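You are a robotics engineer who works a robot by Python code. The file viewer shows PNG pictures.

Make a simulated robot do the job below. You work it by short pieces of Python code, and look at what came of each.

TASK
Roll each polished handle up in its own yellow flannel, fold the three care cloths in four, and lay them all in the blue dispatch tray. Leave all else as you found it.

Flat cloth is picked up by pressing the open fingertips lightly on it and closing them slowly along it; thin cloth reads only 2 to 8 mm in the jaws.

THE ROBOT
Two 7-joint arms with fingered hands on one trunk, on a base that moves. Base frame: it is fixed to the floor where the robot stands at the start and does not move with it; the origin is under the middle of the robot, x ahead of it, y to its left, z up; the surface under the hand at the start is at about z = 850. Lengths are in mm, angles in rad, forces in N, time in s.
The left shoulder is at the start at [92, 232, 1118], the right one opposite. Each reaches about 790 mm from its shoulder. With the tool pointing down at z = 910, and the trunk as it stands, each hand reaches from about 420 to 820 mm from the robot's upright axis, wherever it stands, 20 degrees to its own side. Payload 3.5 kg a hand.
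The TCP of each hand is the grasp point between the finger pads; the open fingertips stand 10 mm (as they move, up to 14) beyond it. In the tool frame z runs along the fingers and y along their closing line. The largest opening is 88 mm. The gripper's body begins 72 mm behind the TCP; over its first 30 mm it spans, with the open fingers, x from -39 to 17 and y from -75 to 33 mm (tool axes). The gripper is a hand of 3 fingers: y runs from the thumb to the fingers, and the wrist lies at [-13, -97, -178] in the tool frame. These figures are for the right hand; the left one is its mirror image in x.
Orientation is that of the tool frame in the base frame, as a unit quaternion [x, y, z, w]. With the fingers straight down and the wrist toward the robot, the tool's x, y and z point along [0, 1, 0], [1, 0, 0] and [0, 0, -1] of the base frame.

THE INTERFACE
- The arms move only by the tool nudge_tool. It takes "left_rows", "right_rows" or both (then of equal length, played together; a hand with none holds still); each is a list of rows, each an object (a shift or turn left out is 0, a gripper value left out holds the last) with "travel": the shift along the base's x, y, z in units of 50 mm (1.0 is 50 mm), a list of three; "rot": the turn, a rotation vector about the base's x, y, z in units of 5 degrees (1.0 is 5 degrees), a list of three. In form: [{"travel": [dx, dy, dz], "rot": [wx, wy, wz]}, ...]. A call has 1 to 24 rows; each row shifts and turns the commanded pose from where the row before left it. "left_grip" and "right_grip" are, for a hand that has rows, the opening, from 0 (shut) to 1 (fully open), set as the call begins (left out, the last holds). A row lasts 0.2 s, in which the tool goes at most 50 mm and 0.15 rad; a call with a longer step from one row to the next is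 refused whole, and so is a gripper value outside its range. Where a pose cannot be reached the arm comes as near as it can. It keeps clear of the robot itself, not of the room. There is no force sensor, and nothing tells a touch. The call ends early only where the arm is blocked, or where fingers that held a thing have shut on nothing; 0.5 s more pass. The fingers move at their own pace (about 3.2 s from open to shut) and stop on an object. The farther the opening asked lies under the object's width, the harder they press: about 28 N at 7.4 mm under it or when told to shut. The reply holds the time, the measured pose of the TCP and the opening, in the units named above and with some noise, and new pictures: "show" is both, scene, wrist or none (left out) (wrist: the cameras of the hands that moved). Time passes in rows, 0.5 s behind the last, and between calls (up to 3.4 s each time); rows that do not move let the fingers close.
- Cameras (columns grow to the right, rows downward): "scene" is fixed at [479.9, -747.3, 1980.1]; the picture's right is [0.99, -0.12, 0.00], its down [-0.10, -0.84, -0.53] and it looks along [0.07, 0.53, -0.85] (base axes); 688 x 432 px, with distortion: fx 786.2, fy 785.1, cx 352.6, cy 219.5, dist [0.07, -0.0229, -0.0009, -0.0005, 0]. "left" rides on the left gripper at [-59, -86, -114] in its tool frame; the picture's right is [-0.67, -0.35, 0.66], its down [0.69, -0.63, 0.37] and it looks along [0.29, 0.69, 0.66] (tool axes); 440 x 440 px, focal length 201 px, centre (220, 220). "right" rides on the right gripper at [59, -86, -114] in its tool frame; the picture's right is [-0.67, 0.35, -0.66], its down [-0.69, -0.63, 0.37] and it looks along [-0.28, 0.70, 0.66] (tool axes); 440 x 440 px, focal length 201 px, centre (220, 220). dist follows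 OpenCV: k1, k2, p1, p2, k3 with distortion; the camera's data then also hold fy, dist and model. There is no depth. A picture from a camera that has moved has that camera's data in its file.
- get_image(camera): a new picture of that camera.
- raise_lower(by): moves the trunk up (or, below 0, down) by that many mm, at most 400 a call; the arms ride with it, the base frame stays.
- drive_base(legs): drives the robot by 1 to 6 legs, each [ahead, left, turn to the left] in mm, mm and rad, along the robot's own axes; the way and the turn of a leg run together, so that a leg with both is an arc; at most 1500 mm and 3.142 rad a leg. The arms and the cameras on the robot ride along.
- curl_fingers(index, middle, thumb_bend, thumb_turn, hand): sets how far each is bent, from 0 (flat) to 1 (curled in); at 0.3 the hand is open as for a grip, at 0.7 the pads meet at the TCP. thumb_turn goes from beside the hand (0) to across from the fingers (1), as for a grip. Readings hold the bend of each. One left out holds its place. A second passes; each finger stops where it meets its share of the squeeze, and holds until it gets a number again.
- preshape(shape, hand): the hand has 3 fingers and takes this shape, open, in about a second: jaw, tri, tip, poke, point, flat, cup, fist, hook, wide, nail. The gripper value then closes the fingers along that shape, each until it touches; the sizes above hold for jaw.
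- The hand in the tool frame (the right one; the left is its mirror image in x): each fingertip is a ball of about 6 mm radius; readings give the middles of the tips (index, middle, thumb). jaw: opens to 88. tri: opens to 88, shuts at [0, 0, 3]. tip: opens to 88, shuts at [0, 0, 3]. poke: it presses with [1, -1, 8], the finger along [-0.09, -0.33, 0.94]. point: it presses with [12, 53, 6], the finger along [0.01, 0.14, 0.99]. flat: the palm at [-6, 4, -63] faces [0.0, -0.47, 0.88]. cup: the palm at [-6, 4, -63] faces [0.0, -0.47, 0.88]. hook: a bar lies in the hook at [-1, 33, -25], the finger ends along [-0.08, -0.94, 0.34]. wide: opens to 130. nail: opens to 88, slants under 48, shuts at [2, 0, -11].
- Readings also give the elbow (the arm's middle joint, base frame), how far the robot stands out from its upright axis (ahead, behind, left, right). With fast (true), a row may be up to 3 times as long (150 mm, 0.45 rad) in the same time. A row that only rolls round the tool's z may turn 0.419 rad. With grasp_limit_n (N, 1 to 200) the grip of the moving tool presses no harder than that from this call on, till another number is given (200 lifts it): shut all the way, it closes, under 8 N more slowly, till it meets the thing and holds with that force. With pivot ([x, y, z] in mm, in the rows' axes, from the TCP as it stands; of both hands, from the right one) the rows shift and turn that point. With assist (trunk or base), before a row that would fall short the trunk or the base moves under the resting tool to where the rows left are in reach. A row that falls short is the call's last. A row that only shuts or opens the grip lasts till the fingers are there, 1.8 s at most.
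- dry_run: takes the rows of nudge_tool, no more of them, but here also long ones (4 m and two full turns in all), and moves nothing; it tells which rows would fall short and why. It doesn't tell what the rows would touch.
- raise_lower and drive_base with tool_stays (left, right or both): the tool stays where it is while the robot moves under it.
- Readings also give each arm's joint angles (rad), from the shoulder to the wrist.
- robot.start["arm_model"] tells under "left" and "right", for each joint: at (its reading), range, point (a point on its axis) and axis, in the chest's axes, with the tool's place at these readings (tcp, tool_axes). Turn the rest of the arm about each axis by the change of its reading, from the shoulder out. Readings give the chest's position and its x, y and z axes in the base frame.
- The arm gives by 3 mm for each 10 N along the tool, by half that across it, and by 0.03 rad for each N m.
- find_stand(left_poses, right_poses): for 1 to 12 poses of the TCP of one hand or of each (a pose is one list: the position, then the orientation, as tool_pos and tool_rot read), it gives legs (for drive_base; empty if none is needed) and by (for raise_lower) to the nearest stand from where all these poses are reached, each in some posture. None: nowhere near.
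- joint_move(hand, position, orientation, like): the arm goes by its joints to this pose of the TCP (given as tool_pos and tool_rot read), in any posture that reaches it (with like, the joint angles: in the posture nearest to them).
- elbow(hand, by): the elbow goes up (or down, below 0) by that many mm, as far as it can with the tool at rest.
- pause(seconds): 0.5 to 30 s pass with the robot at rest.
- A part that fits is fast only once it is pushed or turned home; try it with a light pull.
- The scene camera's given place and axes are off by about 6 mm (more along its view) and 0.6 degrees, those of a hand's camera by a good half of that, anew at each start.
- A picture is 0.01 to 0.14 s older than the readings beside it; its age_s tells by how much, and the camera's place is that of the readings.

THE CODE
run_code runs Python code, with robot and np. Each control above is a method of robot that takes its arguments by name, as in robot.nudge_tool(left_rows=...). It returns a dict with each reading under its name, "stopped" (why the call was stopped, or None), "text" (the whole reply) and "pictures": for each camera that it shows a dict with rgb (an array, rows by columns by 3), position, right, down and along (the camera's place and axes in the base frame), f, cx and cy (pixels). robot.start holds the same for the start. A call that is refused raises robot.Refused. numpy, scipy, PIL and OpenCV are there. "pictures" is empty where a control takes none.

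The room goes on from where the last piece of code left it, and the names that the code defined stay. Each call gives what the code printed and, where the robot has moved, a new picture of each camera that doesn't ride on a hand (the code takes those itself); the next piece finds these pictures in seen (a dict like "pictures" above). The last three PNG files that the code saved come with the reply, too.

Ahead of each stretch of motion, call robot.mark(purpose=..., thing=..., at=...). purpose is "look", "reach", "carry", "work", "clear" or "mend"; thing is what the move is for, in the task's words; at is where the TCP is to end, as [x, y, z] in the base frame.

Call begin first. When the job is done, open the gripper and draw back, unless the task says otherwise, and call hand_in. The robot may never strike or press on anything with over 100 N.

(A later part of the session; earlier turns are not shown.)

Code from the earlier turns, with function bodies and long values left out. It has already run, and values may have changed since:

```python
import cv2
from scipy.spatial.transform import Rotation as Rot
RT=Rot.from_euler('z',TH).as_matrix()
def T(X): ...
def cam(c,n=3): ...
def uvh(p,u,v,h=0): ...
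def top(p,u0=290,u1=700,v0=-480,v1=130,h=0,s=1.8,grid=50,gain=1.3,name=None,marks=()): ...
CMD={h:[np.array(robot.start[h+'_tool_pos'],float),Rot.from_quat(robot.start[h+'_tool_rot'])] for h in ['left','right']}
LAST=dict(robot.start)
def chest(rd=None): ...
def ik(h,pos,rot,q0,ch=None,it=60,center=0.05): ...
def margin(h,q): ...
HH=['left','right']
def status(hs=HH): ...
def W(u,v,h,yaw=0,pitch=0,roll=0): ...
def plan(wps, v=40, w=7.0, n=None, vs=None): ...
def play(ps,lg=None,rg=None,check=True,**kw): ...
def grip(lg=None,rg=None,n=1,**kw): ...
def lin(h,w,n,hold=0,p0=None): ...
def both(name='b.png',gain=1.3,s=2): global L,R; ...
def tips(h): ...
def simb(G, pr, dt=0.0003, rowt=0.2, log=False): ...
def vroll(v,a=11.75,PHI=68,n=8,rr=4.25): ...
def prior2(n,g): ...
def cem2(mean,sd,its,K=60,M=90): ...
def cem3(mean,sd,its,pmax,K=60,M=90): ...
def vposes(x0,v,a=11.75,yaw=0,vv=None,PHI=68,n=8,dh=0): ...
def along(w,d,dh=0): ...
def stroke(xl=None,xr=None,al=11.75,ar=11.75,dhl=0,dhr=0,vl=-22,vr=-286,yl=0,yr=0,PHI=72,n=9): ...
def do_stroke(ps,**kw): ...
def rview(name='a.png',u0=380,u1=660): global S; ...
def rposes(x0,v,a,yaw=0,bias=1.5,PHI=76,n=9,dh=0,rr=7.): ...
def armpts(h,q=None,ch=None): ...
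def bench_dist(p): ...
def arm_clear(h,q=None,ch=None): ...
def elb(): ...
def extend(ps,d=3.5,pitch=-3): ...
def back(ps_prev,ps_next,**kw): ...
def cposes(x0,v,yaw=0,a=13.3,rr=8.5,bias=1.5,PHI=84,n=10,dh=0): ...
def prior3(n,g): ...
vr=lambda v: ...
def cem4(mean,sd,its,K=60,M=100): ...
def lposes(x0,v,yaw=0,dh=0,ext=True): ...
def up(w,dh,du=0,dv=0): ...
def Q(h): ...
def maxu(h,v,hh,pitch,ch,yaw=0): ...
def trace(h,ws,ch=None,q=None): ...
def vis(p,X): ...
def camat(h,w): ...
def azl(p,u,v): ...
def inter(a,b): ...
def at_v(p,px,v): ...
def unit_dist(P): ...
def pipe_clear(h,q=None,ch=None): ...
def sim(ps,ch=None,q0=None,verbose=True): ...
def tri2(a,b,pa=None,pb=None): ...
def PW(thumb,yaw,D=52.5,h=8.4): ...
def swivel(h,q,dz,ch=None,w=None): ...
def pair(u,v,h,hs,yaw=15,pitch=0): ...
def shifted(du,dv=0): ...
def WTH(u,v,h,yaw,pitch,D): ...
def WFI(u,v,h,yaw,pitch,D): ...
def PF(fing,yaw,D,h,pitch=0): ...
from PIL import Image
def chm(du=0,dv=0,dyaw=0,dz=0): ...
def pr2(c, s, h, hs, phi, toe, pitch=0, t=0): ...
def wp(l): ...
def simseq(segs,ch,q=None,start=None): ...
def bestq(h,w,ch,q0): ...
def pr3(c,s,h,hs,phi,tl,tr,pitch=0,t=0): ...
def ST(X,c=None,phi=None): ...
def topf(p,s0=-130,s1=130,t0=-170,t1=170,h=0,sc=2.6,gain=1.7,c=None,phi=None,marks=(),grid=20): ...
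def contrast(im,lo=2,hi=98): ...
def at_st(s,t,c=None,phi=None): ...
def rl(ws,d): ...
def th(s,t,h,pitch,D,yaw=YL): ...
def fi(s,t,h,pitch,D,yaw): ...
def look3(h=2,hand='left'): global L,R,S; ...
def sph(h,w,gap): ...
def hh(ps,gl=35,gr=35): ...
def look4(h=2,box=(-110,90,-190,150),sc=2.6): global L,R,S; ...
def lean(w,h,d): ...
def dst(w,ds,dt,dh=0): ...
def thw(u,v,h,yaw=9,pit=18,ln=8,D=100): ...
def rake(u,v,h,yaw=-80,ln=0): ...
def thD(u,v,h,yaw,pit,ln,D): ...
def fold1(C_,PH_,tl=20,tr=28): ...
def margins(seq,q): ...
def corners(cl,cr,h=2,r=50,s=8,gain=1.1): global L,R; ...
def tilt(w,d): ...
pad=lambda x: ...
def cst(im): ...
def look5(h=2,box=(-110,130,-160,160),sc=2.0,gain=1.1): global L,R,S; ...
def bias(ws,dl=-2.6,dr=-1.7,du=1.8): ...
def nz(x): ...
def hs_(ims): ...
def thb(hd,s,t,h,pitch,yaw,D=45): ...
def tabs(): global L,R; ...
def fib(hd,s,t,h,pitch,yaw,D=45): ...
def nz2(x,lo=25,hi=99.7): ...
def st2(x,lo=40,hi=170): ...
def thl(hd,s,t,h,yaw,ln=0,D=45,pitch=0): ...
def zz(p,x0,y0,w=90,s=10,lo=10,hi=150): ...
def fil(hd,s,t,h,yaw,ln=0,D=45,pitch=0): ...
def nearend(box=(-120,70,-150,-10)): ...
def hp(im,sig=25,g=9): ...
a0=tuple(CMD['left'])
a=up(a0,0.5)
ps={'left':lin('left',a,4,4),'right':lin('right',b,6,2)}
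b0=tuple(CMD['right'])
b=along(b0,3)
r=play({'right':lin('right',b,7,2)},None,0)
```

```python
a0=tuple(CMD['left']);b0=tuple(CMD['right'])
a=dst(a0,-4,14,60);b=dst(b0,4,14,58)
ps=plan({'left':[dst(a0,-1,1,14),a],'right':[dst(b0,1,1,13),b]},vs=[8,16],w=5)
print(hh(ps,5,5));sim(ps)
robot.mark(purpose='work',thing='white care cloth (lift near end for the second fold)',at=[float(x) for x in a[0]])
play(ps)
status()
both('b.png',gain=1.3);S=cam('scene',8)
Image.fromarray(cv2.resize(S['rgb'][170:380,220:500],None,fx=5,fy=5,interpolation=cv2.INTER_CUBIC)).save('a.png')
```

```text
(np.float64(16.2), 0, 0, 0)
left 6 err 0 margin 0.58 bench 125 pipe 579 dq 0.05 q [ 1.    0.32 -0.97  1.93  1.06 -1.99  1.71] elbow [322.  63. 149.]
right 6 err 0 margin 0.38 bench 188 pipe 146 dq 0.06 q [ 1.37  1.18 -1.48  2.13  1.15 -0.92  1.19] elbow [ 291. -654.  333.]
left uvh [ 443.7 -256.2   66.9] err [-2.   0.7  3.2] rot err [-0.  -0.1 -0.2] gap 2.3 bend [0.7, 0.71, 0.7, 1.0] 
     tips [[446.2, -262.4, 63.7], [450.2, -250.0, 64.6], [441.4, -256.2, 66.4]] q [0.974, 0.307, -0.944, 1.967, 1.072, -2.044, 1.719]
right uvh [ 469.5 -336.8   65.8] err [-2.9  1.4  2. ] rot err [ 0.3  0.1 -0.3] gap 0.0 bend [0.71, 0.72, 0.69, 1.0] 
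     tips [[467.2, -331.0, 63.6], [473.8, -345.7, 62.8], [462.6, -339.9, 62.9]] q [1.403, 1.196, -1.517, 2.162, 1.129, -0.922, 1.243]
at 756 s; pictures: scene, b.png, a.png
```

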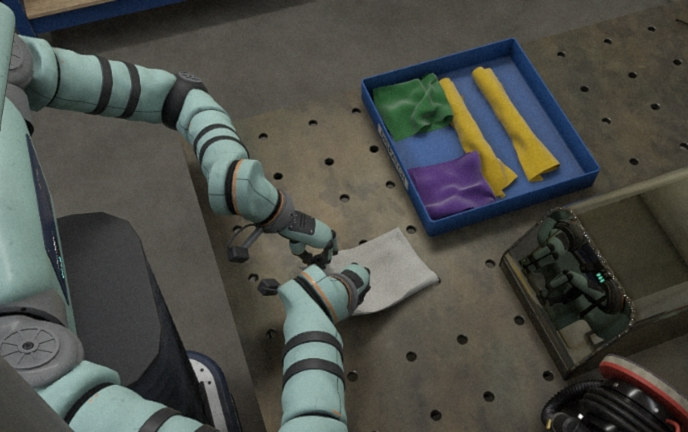

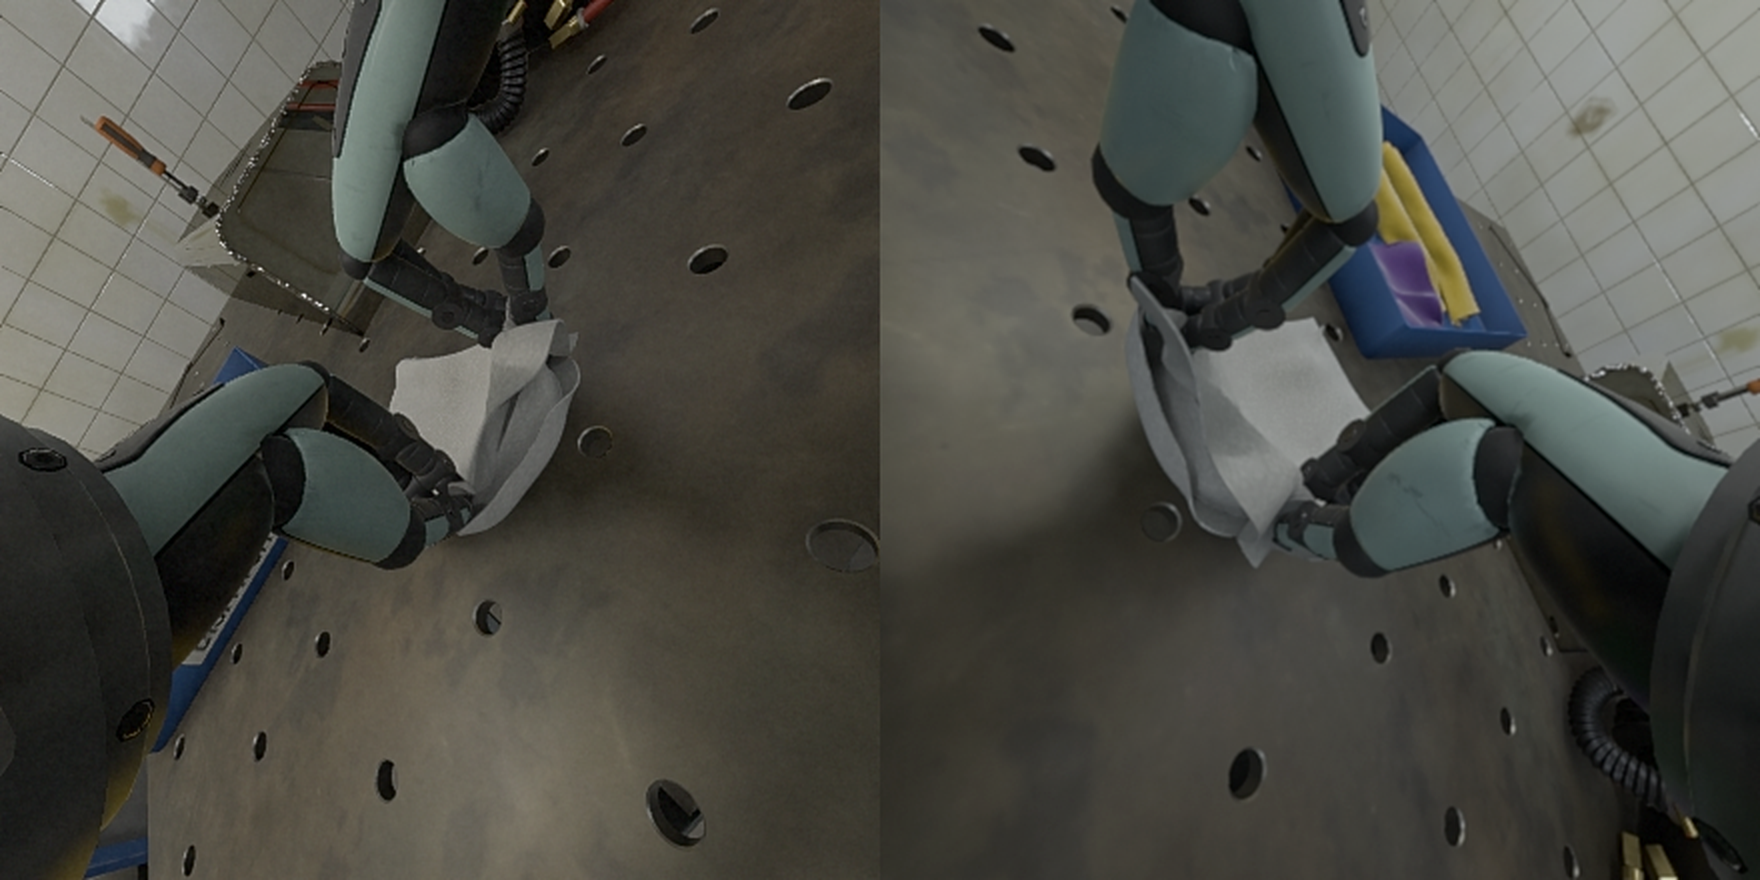

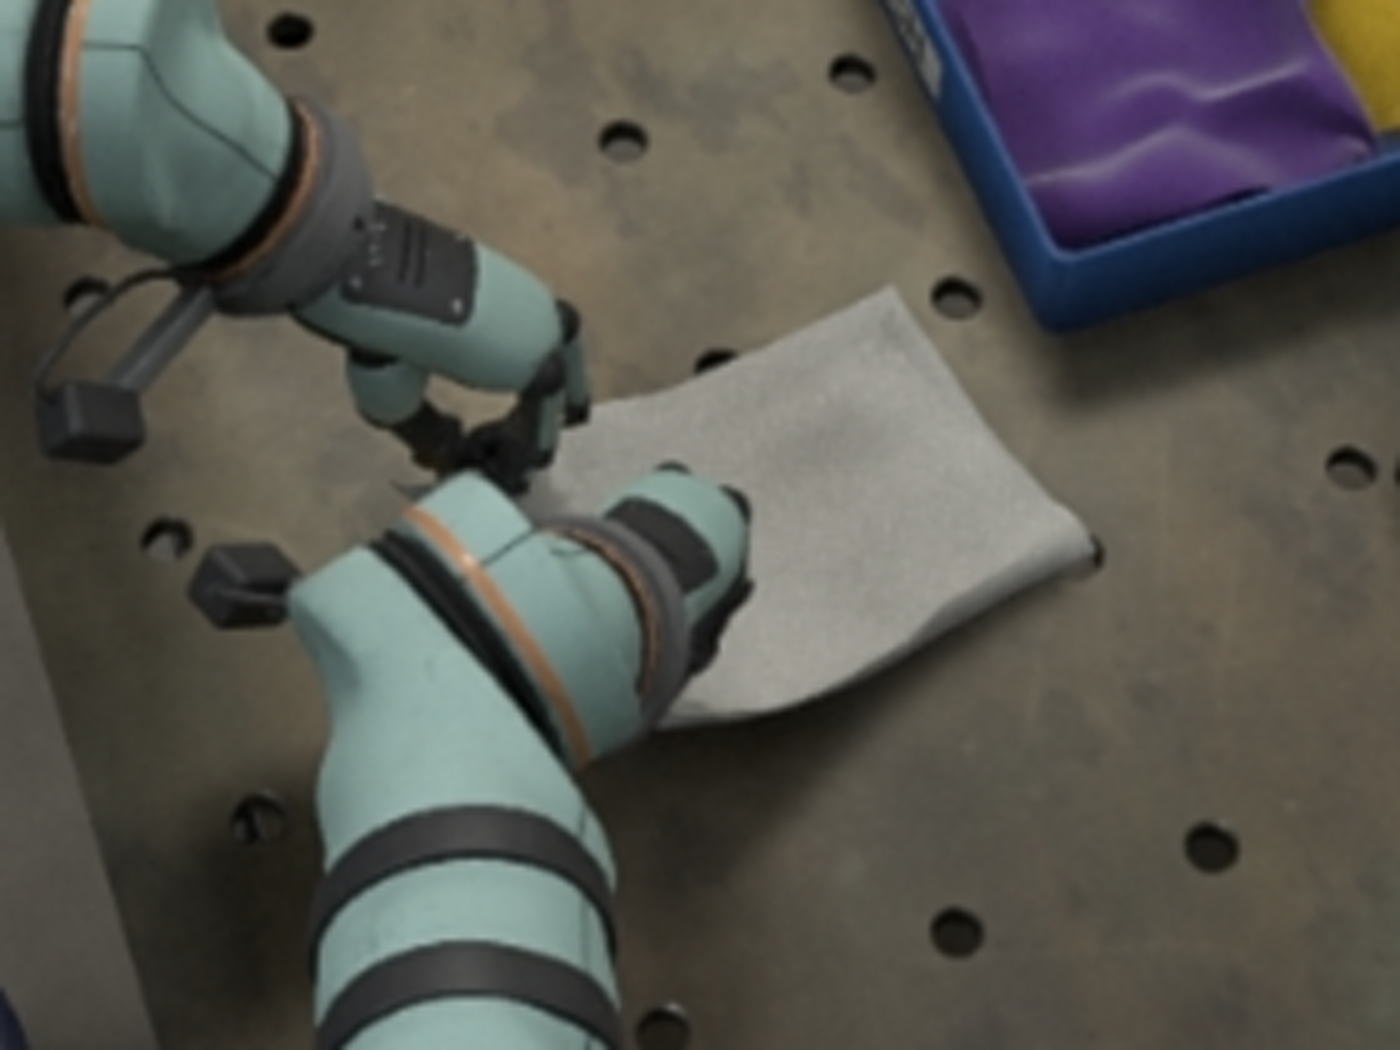

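```python
def pair(u,v,h,phi=0,hs=45,tl=28,tr=23,pit=0,ln=1.5,dh=0,du=0):
    f=np.array([np.cos(np.radians(phi)),np.sin(np.radians(phi))]);n=np.array([-f[1],f[0]]);m=np.array([u,v],float)
    Rp=Rot.from_rotvec(RT@np.array([n[0],n[1],0])*np.radians(-pit))
    a=lean(W(*(m+hs*n-du/2*f),h+dh/2,phi-tl,0),'left',ln);b=lean(W(*(m-hs*n+du/2*f),h-dh/2,phi+tr,0),'right',ln)
    return (a[0],Rp*a[1]),(b[0],Rp*b[1])
print(np.round(RT.T@pair(700,-70,100,pit=10)[0][1].apply([0,0,1]),2))
keys=[(520,-270,200,0),(600,-120,265,0),(645,-70,262,0),(650,-70,215,0),(700,-70,165,5),(765,-70,95,10),(740,-70,60,8),(717,-70,28,5)]
print('chest',T(chest()[0]).round(),T([*LAST['robot x, y, heading'][:2],0]).round(),LAST['robot x, y, heading'])
for du,dv,dz in [(0,0,0),(0,0,-50),(0,0,-95),(60,0,0),(100,0,0),(60,60,0),(100,60,0),(60,100,0),(100,100,0),(60,60,-50),(100,100,-50),(140,100,0)]:
    ch=chm(du,dv,0,dz);out=[]
    q={h:Q(h) for h in HH}
    for u,v,h,p in keys[2:]:
        ws=pair(u,v,h,pit=p);o=[]
        for hd,w in zip(HH,ws):
            q1,e,a_,el=ik(hd,w[0],w[1],q[hd],ch,it=80,center=0.05);q[hd]=q1
            o.append(round(float(margin(hd,q1).min()),2) if e<1 and a_<0.01 else -round(float(e)))
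        out.append(o)
    print(du,dv,dz,out,round(arm_clear('left',q['left'],ch)),round(arm_clear('right',q['right'],ch)))
```

```text
[ 0.16 -0.02 -0.99]
chest [  26. -202.  323.] [  14. -204. -850.] [59.1, -195.5, 0.225]
0 0 0 [[1.11, 0.67], [1.16, 0.65], [1.11, 0.46], [0.53, -74], [0.73, -55], [0.82, -43]] 185 178
0 0 -50 [[0.98, 0.72], [1.05, 0.7], [1.21, 0.59], [0.85, -31], [1.0, -11], [1.01, -25]] 163 204
0 0 -95 [[0.86, 0.74], [0.93, 0.74], [1.17, 0.65], [1.01, -6], [1.11, 0.52], [1.13, 0.56]] 153 192
60 0 0 [[0.85, 0.84], [0.83, 0.8], [0.99, 0.7], [1.11, 0.47], [1.12, 0.52], [1.12, 0.53]] 189 198
100 0 0 [[0.66, 0.91], [0.64, 0.87], [0.78, 0.78], [1.09, 0.62], [1.02, 0.63], [0.98, 0.62]] 198 198
60 60 0 [[0.86, 1.03], [0.84, 0.99], [1.01, 0.88], [1.02, 0.69], [1.03, 0.71], [1.03, 0.71]] 193 198
100 60 0 [[0.68, 0.87], [0.65, 0.85], [0.8, 0.97], [1.11, 0.8], [1.03, 0.79], [1.0, 0.78]] 197 196
60 100 0 [[0.9, 0.97], [0.88, 0.96], [1.04, 1.0], [0.94, 0.8], [0.95, 0.81], [0.95, 0.81]] 195 198
100 100 0 [[0.71, 0.79], [0.69, 0.77], [0.83, 0.92], [1.06, 0.91], [1.06, 0.9], [1.03, 0.89]] 196 193
60 60 -50 [[0.83, 1.03], [0.79, 0.99], [0.91, 0.95], [1.13, 0.79], [1.09, 0.8], [1.04, 0.8]] 188 187
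100 100 -50 [[0.69, 0.77], [0.64, 0.72], [0.75, 0.83], [1.0, 1.0], [0.91, 0.99], [0.87, 0.95]] 193 184
140 100 0 [[0.54, 0.62], [0.51, 0.6], [0.65, 0.73], [0.92, 0.99], [0.86, 0.95], [0.84, 0.92]] 196 188
at 756 s; pictures: none, as the robot has not moved
```

```python
print({k:v for k,v in LAST.items() if k not in ('text','pictures') and not k.startswith(('left','right'))})
for du,dv,dz in [(0,60,-95),(0,100,-95),(30,100,-60),(40,100,-50),(40,100,0),(50,100,0),(0,130,-95)]:
    ch=chm(du,dv,0,dz);out=[]
    q={h:Q(h) for h in HH}
    for u,v,h,p in keys[2:]:
        ws=pair(u,v,h,pit=p);o=[]
        for hd,w in zip(HH,ws):
            q1,e,a_,el=ik(hd,w[0],w[1],q[hd],ch,it=80,center=0.05);q[hd]=q1
            o.append(round(float(margin(hd,q1).min()),2) if e<1 and a_<0.01 else -round(float(e)))
        out.append(o)
    print(du,dv,dz,out,round(arm_clear('left',q['left'],ch)),round(arm_clear('right',q['right'],ch)))
ws=pair(765,-70,95,pit=10);ws2=pair(645,-70,262);ws3=pair(717,-70,28,pit=5)
P=lambda w:[*map(float,w[0]),*map(float,w[1].as_quat())]
print(robot.find_stand(left_poses=[P(w[0]) for w in (ws,ws2,ws3)],right_poses=[P(w[1]) for w in (ws,ws2,ws3)])['text'])
S=cam('scene',8)
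Image.fromarray(top(S,u0=620,u1=980,v0=-260,v1=120,h=15,s=3,grid=20)).save('c.png')
```

```text
{'stopped': None, 'time_s': 755.3, 'trunk travel left (down, up)': [-249.0, 206.0], 'robot x, y, heading': [59.1, -195.5, 0.225], 'stands out': [490.0, 260.0, 330.0, 520.0], 'chest position': [70.0, -191.6, 1173.1], 'chest axes': [[0.9689, 0.2192, -0.1152], [-0.2206, 0.9754, 0.0008], [0.1125, 0.0247, 0.9933]], 'arm_model': {'left': {'at': [2.00119, 0.98611, -1.34722, 2.26107, 1.87448, -1.86227, 2.33246], 'range': [[-1.15192, 2.96706], [-0.40143, 2.56563], [-2.56563, 2.56563], [0.03491, 2.51327], [-2.86234, 2.86234], [-2.86234, 2.86234], [-3.00197, 3.00197]], 'point': [[36.5, 174.1, 0.5], [54.5, 233.2, 27.5], [117.9, 279.3, 72.4], [279.4, 362.1, 183.5], [295.7, 267.6, 185.0], [279.0, 76.1, 156.2], [320.3, 76.0, 119.8]], 'axis': [[0.0007, -0.9556, -0.2946], [-0.42, -0.2676, 0.8672], [-0.7017, -0.5102, -0.4973], [0.5371, 0.0798, -0.8397], [0.0859, 0.9852, 0.1485], [-0.7895, 0.5976, -0.1399], [-0.75, 0.0009, 0.6614]], 'slides': [False, False, False, False, False, False, False], 'tcp': [409.7, 63.2, 1.5], 'tool_axes': [[0.0001, 1.0, -0.0013], [0.9796, 0.0001, 0.2009], [0.2009, -0.0013, -0.9796]]}, 'right': {'at': [0.11764, 1.95337, 0.03962, 2.27626, 1.54182, -1.00531, 1.27304], 'range': [[-1.15192, 2.96706], [-0.40143, 2.56563], [-2.56563, 2.56563], [0.03491, 2.51327], [-2.86234, 2.86234], [-2.86234, 2.86234], [-3.00197, 3.00197]], 'point': [[36.4, -171.9, 0.9], [38.8, -239.3, 1.1], [37.8, -323.1, 34.8], [64.0, -517.1, 118.0], [151.6, -478.2, 117.4], [299.1, -354.0, 92.7], [340.4, -354.1, 56.3]], 'axis': [[-0.0011, -0.9551, 0.2964], [-0.9928, -0.0346, -0.115], [-0.011, -0.9275, 0.3736], [-0.1588, 0.3705, 0.9151], [0.7587, 0.6389, -0.127], [0.9223, -0.2547, 0.2906], [0.7501, -0.0018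, -0.6613]], 'slides': [False, False, False, False, False, False, False], 'tcp': [429.8, -341.7, -62.0], 'tool_axes': [[0.0012, 1.0, -0.0014], [0.9796, -0.0009, 0.2011], [0.2011, -0.0016, -0.9796]]}}, 'taken': '', 'stopped in row 2 (left hand)': 'the arm was blocked; the commanded pose is now the measured one', 'stopped (left hand)': 'the arm was blocked; the commanded pose is now the measured one', 'every row is in reach': '', 'stopped in leg 1': "the robot was blocked (the scanner: something stands in an arm's way); the commanded pose is now the measured one", 'stopped in row 4 (left hand)': 'the held thing left the tool; the commanded pose is now the measured one', 'stopped in row 6 (left hand)': 'the held thing left the tool; the commanded pose is now the measured one'}
0 60 -95 [[0.91, 0.94], [0.99, 0.94], [1.19, 0.84], [0.99, 0.66], [1.03, 0.72], [1.05, 0.74]] 165 178
0 100 -95 [[0.95, 0.98], [1.03, 1.06], [1.11, 0.96], [0.92, 0.78], [0.95, 0.82], [0.97, 0.84]] 171 170
30 100 -60 [[1.0, 1.02], [0.96, 1.05], [1.1, 1.01], [0.97, 0.83], [0.99, 0.85], [1.0, 0.86]] 183 182
40 100 -50 [[0.96, 1.03], [0.92, 1.0], [1.06, 1.02], [0.98, 0.84], [1.0, 0.86], [1.01, 0.86]] 185 184
40 100 0 [[1.0, 1.08], [0.98, 1.06], [1.08, 0.95], [0.87, 0.73], [0.89, 0.76], [0.89, 0.76]] 195 198
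50 100 0 [[0.95, 1.02], [0.93, 1.01], [1.1, 0.97], [0.91, 0.77], [0.92, 0.79], [0.92, 0.79]] 195 198
0 130 -95 [[0.99, 0.95], [1.05, 1.06], [1.03, 1.04], [0.85, 0.86], [0.89, 0.9], [0.91, 0.91]] 174 165
legs: [[75.0, 75.0, 0.0]]
by: -100.0
at 756 s; pictures: scene, c.png
```

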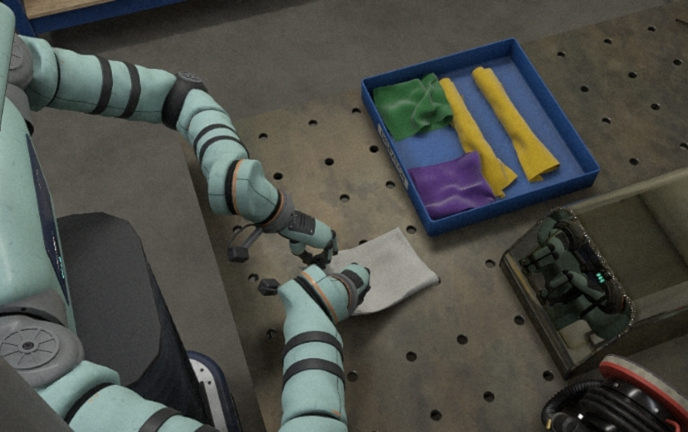

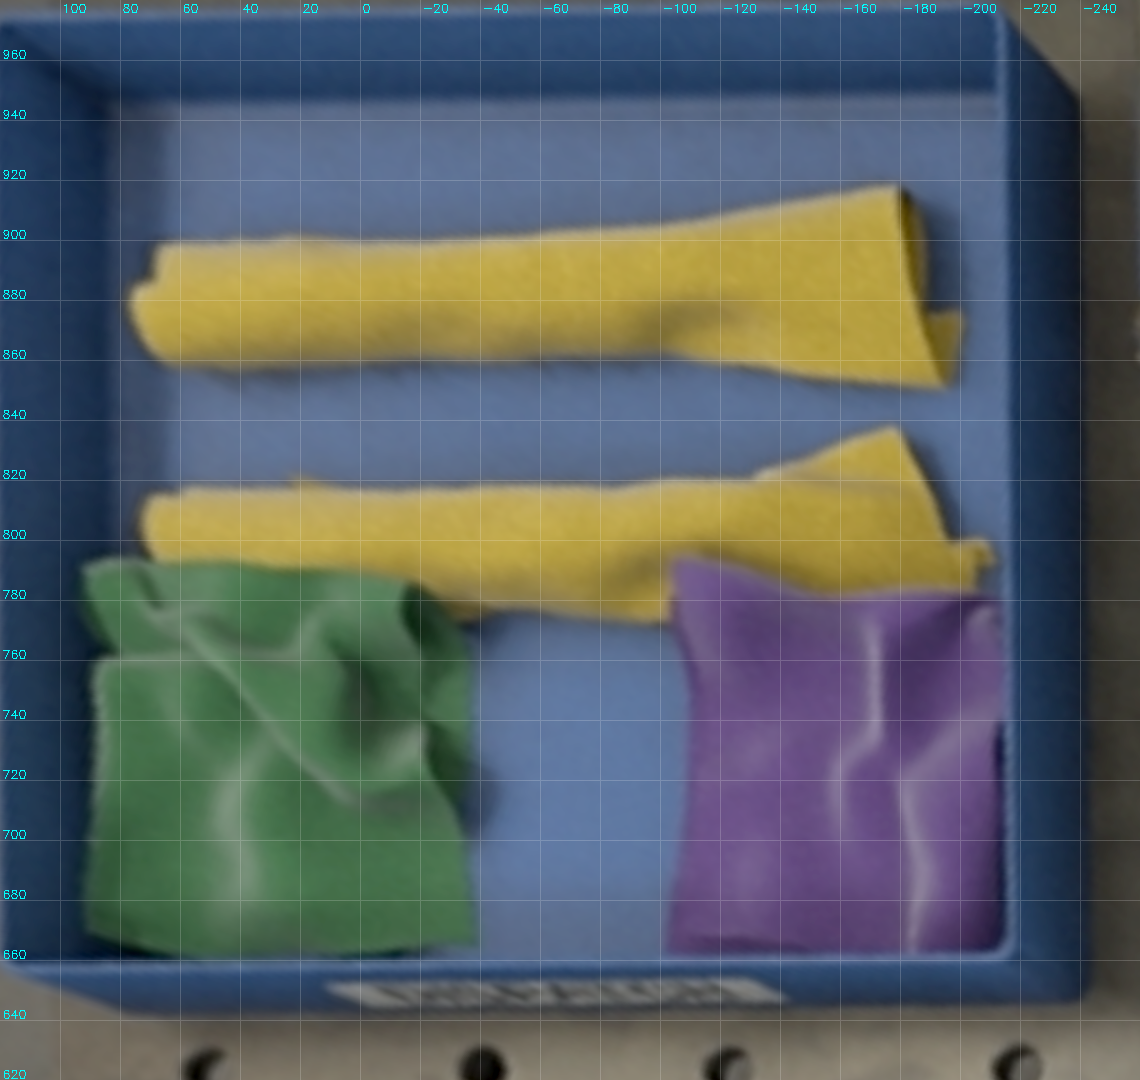

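```python
for du,dv,dz in [(0,0,-95),(0,0,-110)]:
    ch=chm(du,dv,0,dz);out=[]
    q={h:Q(h) for h in HH}
    for u,v,h,p in keys[2:]:
        ws=pair(u,-100,h,pit=p);o=[]
        for hd,w in zip(HH,ws):
            q1,e,a_,el=ik(hd,w[0],w[1],q[hd],ch,it=80,center=0.05);q[hd]=q1
            o.append((round(float(margin(hd,q1).min()),2),round(float(q1[3]),2)) if e<1 and a_<0.01 else -round(float(e)))
        out.append(o)
    print(du,dv,dz,out)
ws=[pair(492,-290,132,14,hs=43,tl=31,tr=22,dh=3),pair(528,-272,212,10,hs=44,tl=30,tr=22,dh=5),pair(565,-205,262,4,hs=44,tl=29,tr=23,dh=6),pair(612,-100,268,0,hs=44,dh=6)]
ps=plan(wp(ws),vs=[22,24,28,28],w=5)
print(hh(ps,5,5));sim(ps)
robot.mark(purpose='carry',thing='white care cloth (to the dispatch tray)',at=[float(x) for x in ws[-1][0][0]])
play(ps)
status()
both('b.png',gain=1.3);S=cam('scene',8)
Image.fromarray(cv2.resize(S['rgb'][40:290,230:560],None,fx=4,fy=4,interpolation=cv2.INTER_CUBIC)).save('a.png')
```

```text
0 0 -95 [[(0.89, 1.39), (0.84, 1.06)], [(0.96, 1.46), (0.84, 1.14)], [(1.17, 1.34), (0.75, 1.0)], [(1.01, 1.04), (0.5, 0.53)], [(1.08, 1.19), (0.63, 0.78)], [(1.1, 1.27), (0.66, 0.9)]]
0 0 -110 [[(0.85, 1.39), (0.85, 1.06)], [(0.92, 1.47), (0.85, 1.15)], [(1.15, 1.36), (0.77, 1.02)], [(1.05, 1.09), (0.58, 0.62)], [(1.11, 1.23), (0.66, 0.85)], [(1.13, 1.32), (0.68, 0.96)]]
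(np.float64(19.1), 15, 0, 0)
left 16 err 0 margin 0.58 bench 149 pipe 583 dq 0.11 q [ 1.29  0.73 -0.45  1.51  1.7  -1.94  0.91] elbow [355. 158. 284.]
right 16 err 0 margin 0.39 bench 252 pipe 147 dq 0.12 q [ 1.93  0.52 -1.41  1.22  1.81 -1.28  1.16] elbow [ 373. -438.  428.]
left uvh [609.7 -54.2 272.7] err [-2.3  1.8  1.7] rot err [ 0.1 -0.1  0.1] gap 0.0 bend [0.67, 0.74, 0.76, 1.0] 
     tips [[614.3, -62.4, 268.8], [611.8, -45.7, 273.8], [611.5, -56.9, 273.9]] q [1.246, 0.613, -0.274, 1.541, 1.672, -2.143, 0.967]
right uvh [ 610.1 -141.   267.5] err [-1.9  3.   2.5] rot err [ 0.2  0.2 -0.1] gap 0.0 bend [0.7, 0.72, 0.69, 1.0] 
     tips [[609.0, -134.9, 265.3], [612.8, -150.5, 264.5], [602.8, -142.8, 264.6]] q [1.99, 0.539, -1.478, 1.246, 1.854, -1.244, 1.173]
at 761 s; pictures: scene, b.png, a.png
```

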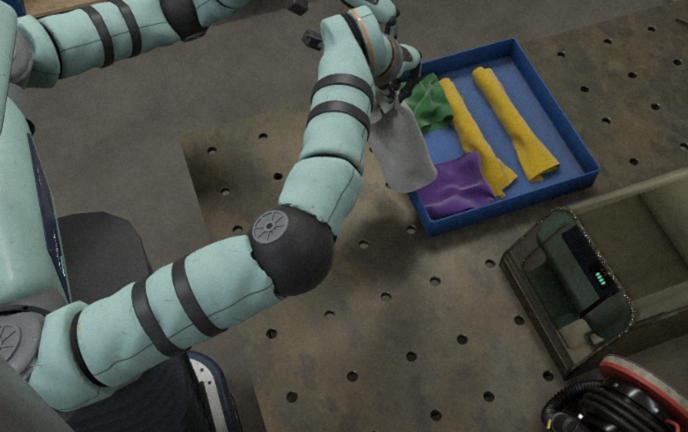

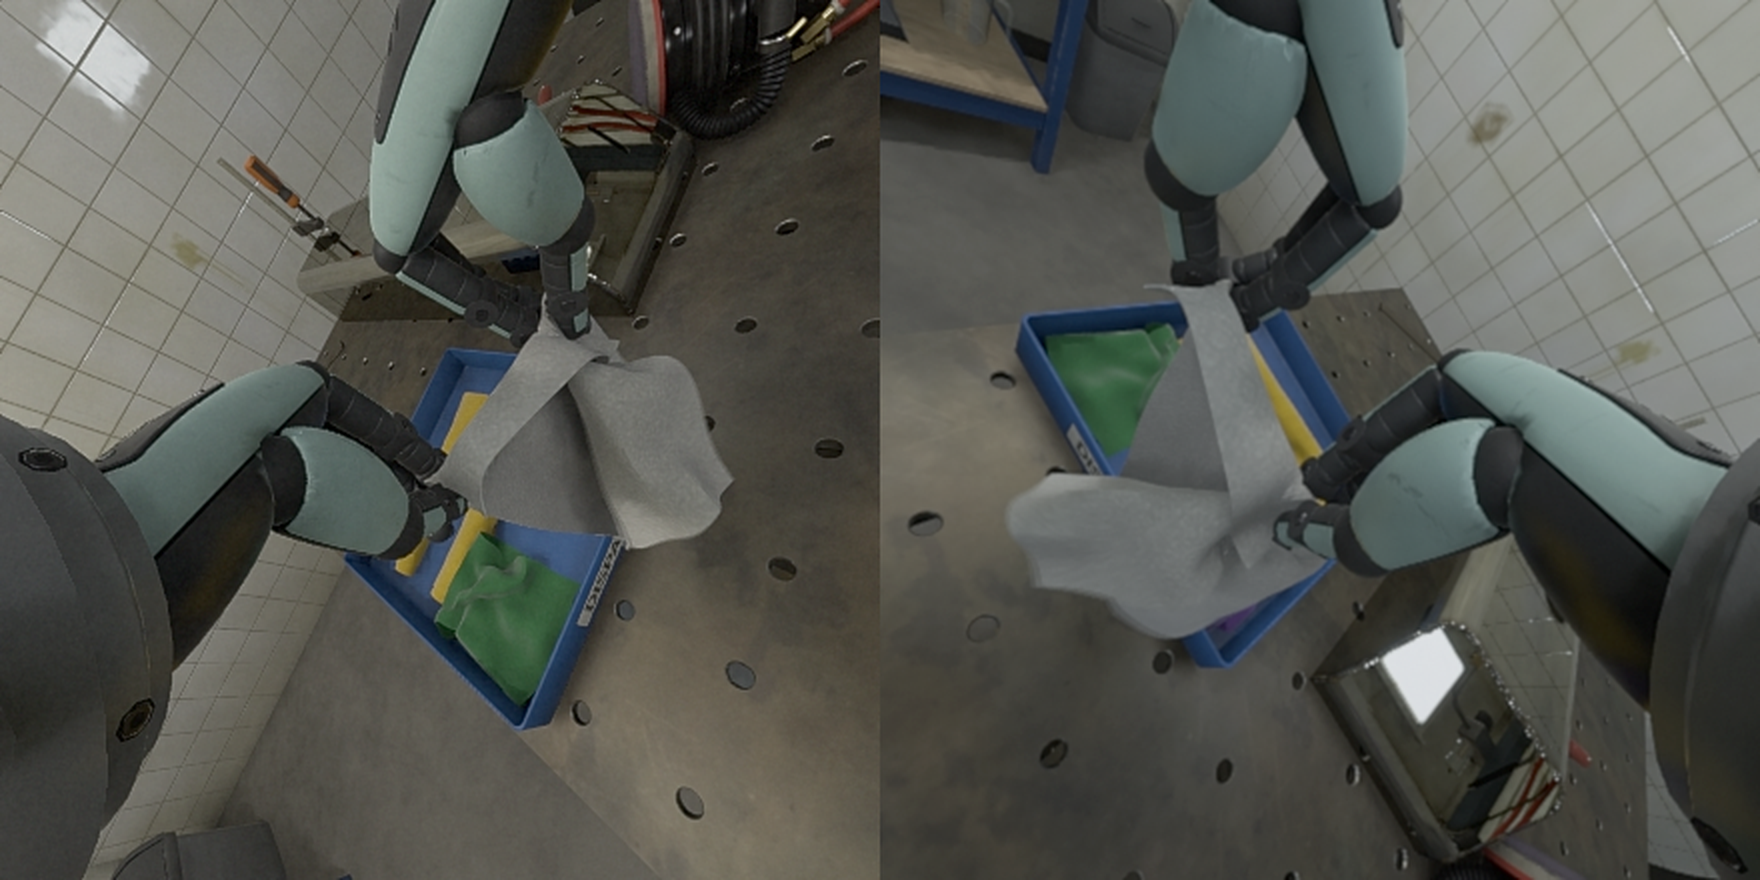

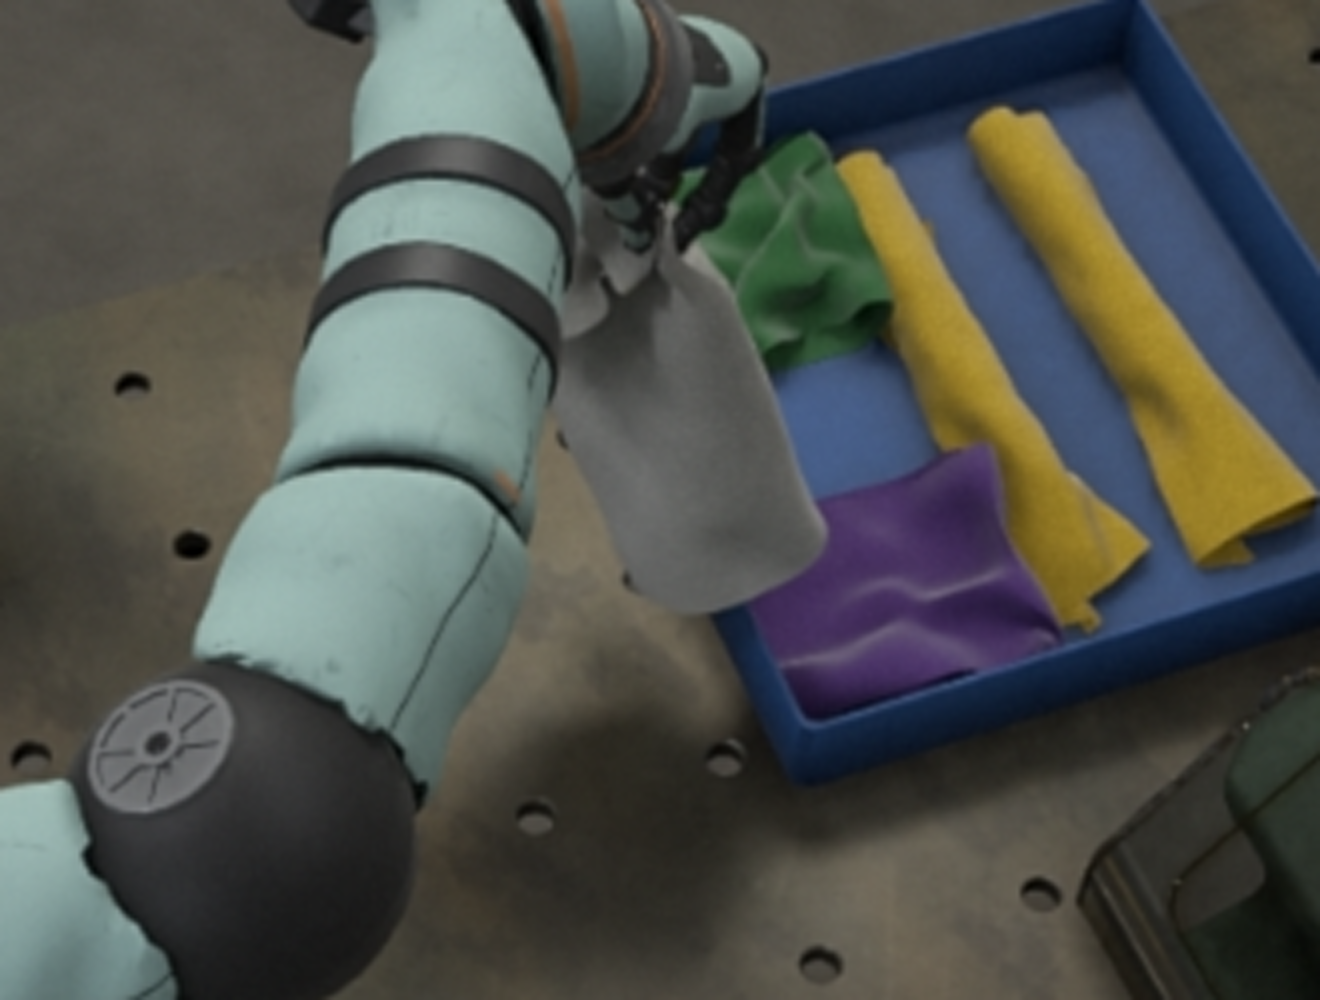

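```python
L=cam('left',16);R=cam('right',16);S=cam('scene',16)
def zg(p,x0,y0,w=190,s=5,lo=30,hi=170):
    im=cv2.resize(p['rgb'][y0:y0+w,x0:x0+w],None,fx=s,fy=s,interpolation=cv2.INTER_CUBIC)
    im=(255*np.clip((im.astype(float)-lo)/(hi-lo),0,1)).astype(np.uint8)
    for x in range((x0//20+1)*20,x0+w,20): cv2.putText(im,str(x),(int((x-x0+.5)*s)-10,12),0,0.4,(0,255,255),1);cv2.line(im,(int((x-x0+.5)*s),14),(int((x-x0+.5)*s),22),(0,255,255),1)
    for y in range((y0//20+1)*20,y0+w,20): cv2.putText(im,str(y),(2,int((y-y0+.5)*s)+4),0,0.4,(0,255,255),1);cv2.line(im,(26,int((y-y0+.5)*s)),(34,int((y-y0+.5)*s)),(0,255,255),1)
    return im
Image.fromarray(np.hstack([zg(L,190,120),zg(R,50,135)])).save('c.png')
Image.fromarray(zg(S,340,60,140,7)).save('a.png')
print(T(L['position']),T(R['position']))
```

```text
[506.06 -61.95 388.23] [ 514.05 -123.58  381.25]
at 761 s; pictures: c.png, a.png
```

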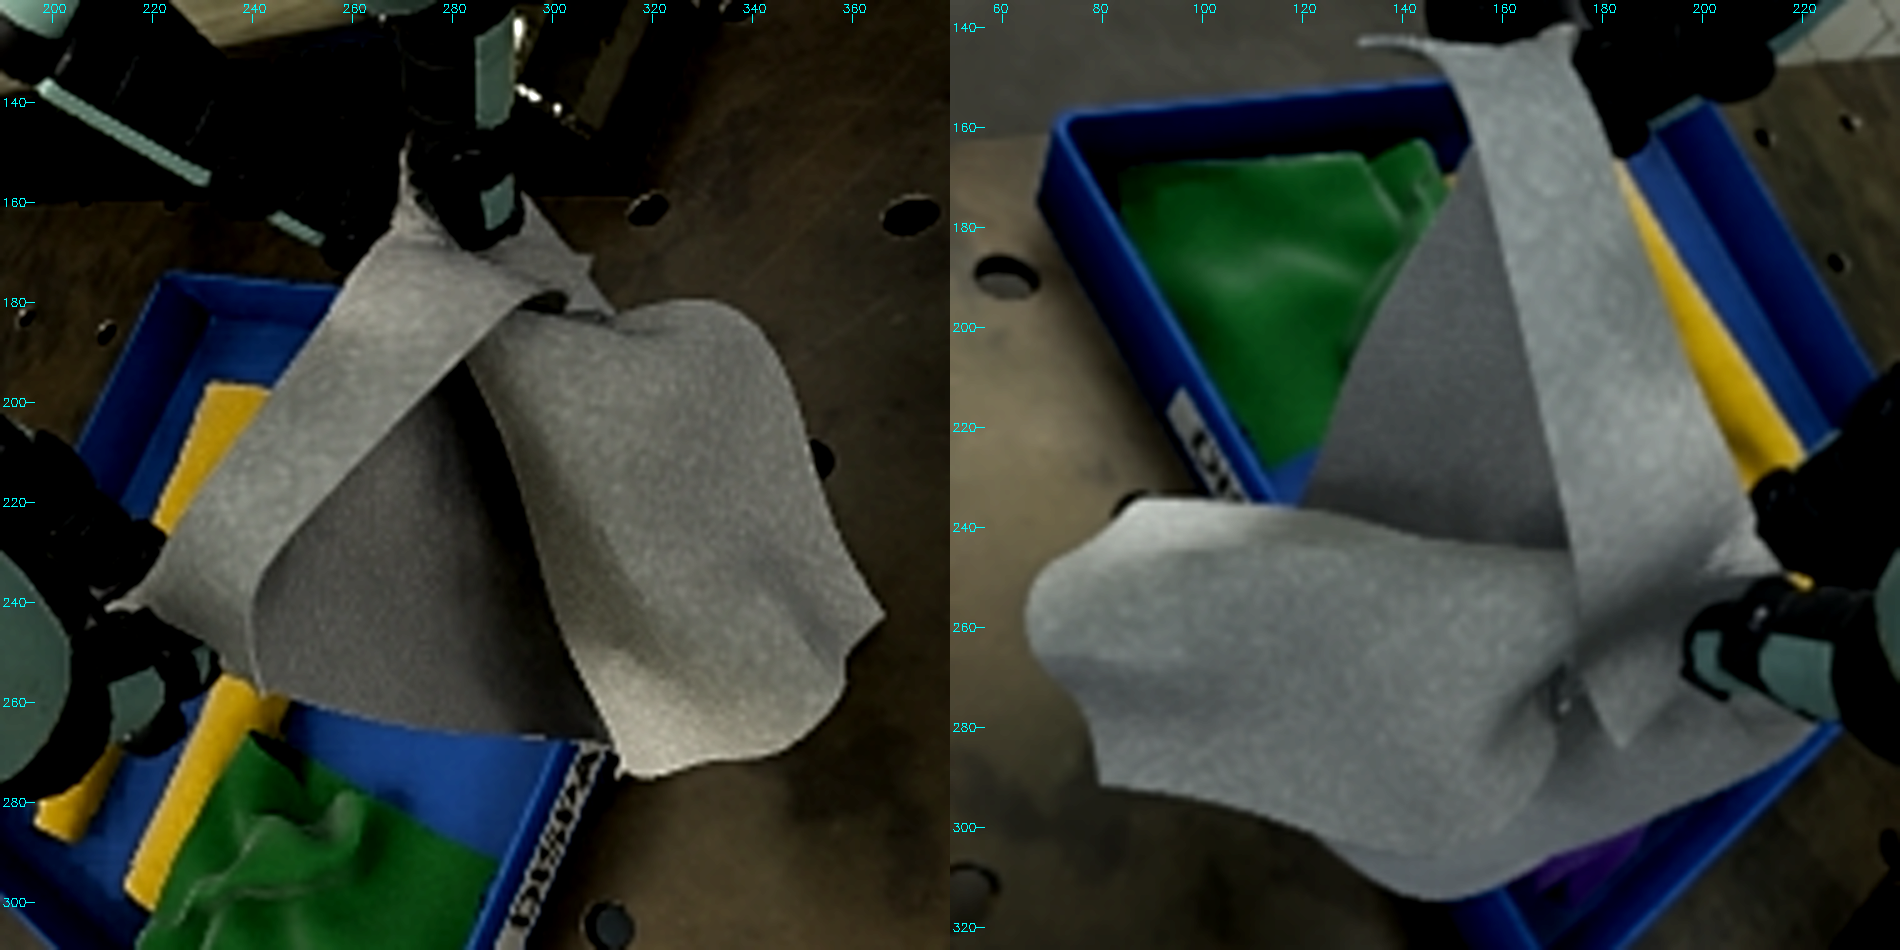

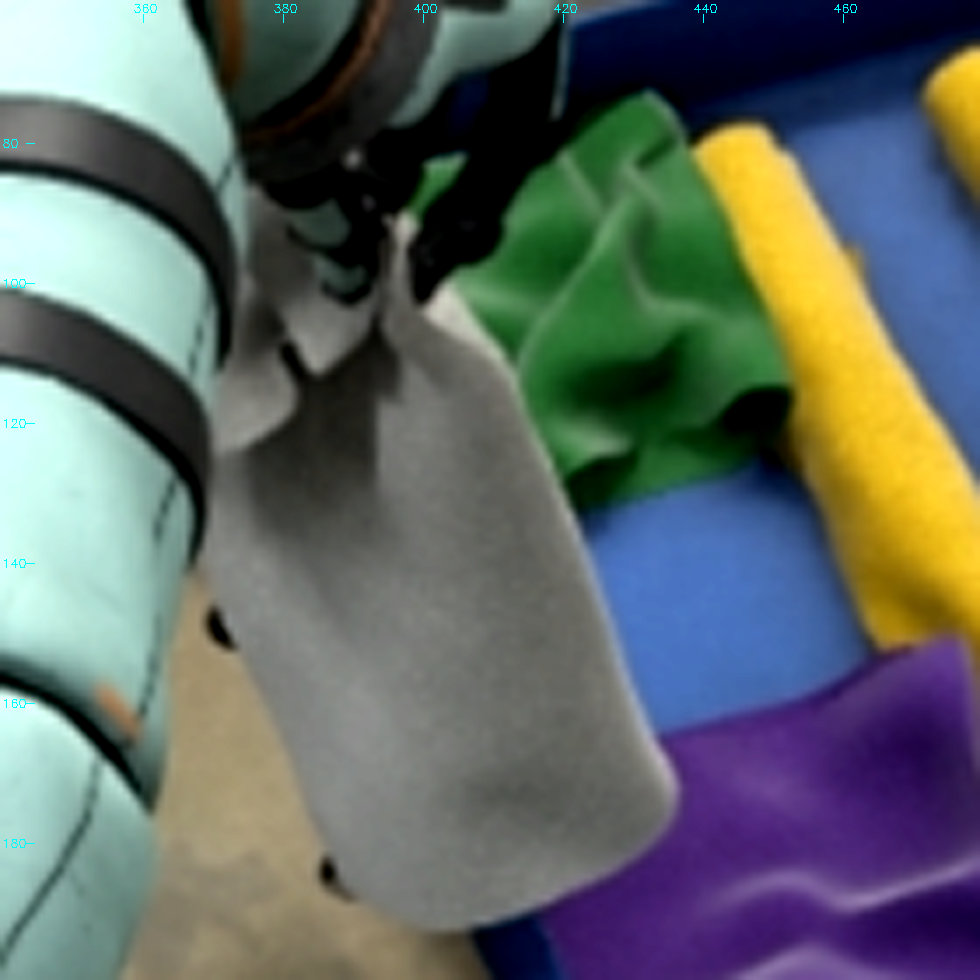

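```python
print('B',tri2((366,242.5),(79.5,291.5)))
print('notch',tri2((358.5,251),(77,278)))
print('bulge',tri2((350,268),(66,252)))
print('low left',tri2((313,274.5),(86,234.5)))
print('A tab',tri2((242,258),(131,142.5)))
print('M tab',tri2((307,171),(183.5,284)))
for h in (40,60,80,100): print(h,uvh(S,436,173,h).round(),uvh(S,403,192,h).round(),uvh(S,388,186,h).round(),'| R',uvh(R,148,315,h).round(),uvh(R,120,237,h).round(),'| L',uvh(L,312,268,h).round())
```

```text
B (array([ 547.5, -113.9,  192.8]), 0.7)
notch (array([ 549.4, -104.3,  196.5]), 0.6)
bulge (array([547.4, -86.5, 212.1]), 0.2)
low left (array([573.6, -72.5, 189.5]), 3.5)
A tab (array([582.2, -58.4, 290.3]), 0.4)
M tab (array([ 597. , -148.9,  240.2]), 0.0)
40 [ 698. -143.   40.] [ 631. -160.   40.] [ 612. -141.   40.] | R [ 634. -189.   40.] [656. -57.  40.] | L [636. -88.  40.]
60 [ 691. -155.   60.] [ 625. -173.   60.] [ 606. -153.   60.] | R [ 627. -186.   60.] [647. -61.  60.] | L [629. -87.  60.]
80 [ 684. -168.   80.] [ 619. -185.   80.] [ 601. -166.   80.] | R [ 620. -182.   80.] [639. -65.  80.] | L [621. -85.  80.]
100 [ 677. -180.  100.] [ 613. -197.  100.] [ 595. -179.  100.] | R [ 613. -178.  100.] [631. -69. 100.] | L [614. -84. 100.]
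at 761 s; pictures: none, as the robot has not moved
```

```python
ws=[pair(560,-135,268,0,dh=6,hs=44),pair(535,-150,222,0,dh=6,hs=44),pair(498,-155,165,0,dh=5,hs=44),pair(462,-155,115,0,dh=4,hs=44),pair(448,-155,92,0,dh=3,hs=44)]
ps=plan(wp(ws),vs=[22,22,20,18,14],w=5)
print(hh(ps,5,5));sim(ps)
robot.mark(purpose='mend',thing='white care cloth (lay back to regain the slipped corner)',at=[float(x) for x in ws[-1][0][0]])
play(ps)
status()
def view3(box=(120,320,40,330)):
    global S
    both('b.png',gain=1.3);S=cam('scene',8)
    Image.fromarray(cv2.resize(S['rgb'][box[0]:box[1],box[2]+180:box[3]+180],None,fx=5,fy=5,interpolation=cv2.INTER_CUBIC)).save('a.png')
view3()
```

```text
(np.float64(18.9), 14, 0, 0)
left 16 err 0 margin 0.28 bench 175 pipe 735 dq 0.09 q [ 0.79  0.72 -0.66  2.23  1.3  -1.87  1.33] elbow [277. 196. 155.]
right 16 err 0 margin 0.40 bench 268 pipe 273 dq 0.12 q [ 1.66  0.75 -1.59  2.11  1.19 -1.34  1.95] elbow [ 373. -525.  359.]
left uvh [ 445.2 -109.    95.8] err [-2.8  2.   2.3] rot err [-0.2 -0.1  0.1] gap 0.0 bend [0.65, 0.74, 0.77, 1.0] 
     tips [[448.4, -119.3, 90.4], [445.3, -99.6, 96.2], [448.2, -112.2, 96.8]] q [0.675, 0.571, -0.499, 2.253, 1.319, -2.063, 1.272]
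right uvh [ 445.9 -196.9   93.6] err [-2.1  2.1  3.1] rot err [ 0.2  0.  -0.1] gap 0.0 bend [0.7, 0.72, 0.69, 1.0] 
     tips [[444.7, -190.8, 91.4], [448.5, -206.4, 90.6], [438.6, -198.7, 90.6]] q [1.778, 0.731, -1.7, 2.119, 1.185, -1.265, 2.016]
at 765 s; pictures: scene, b.png, a.png
```

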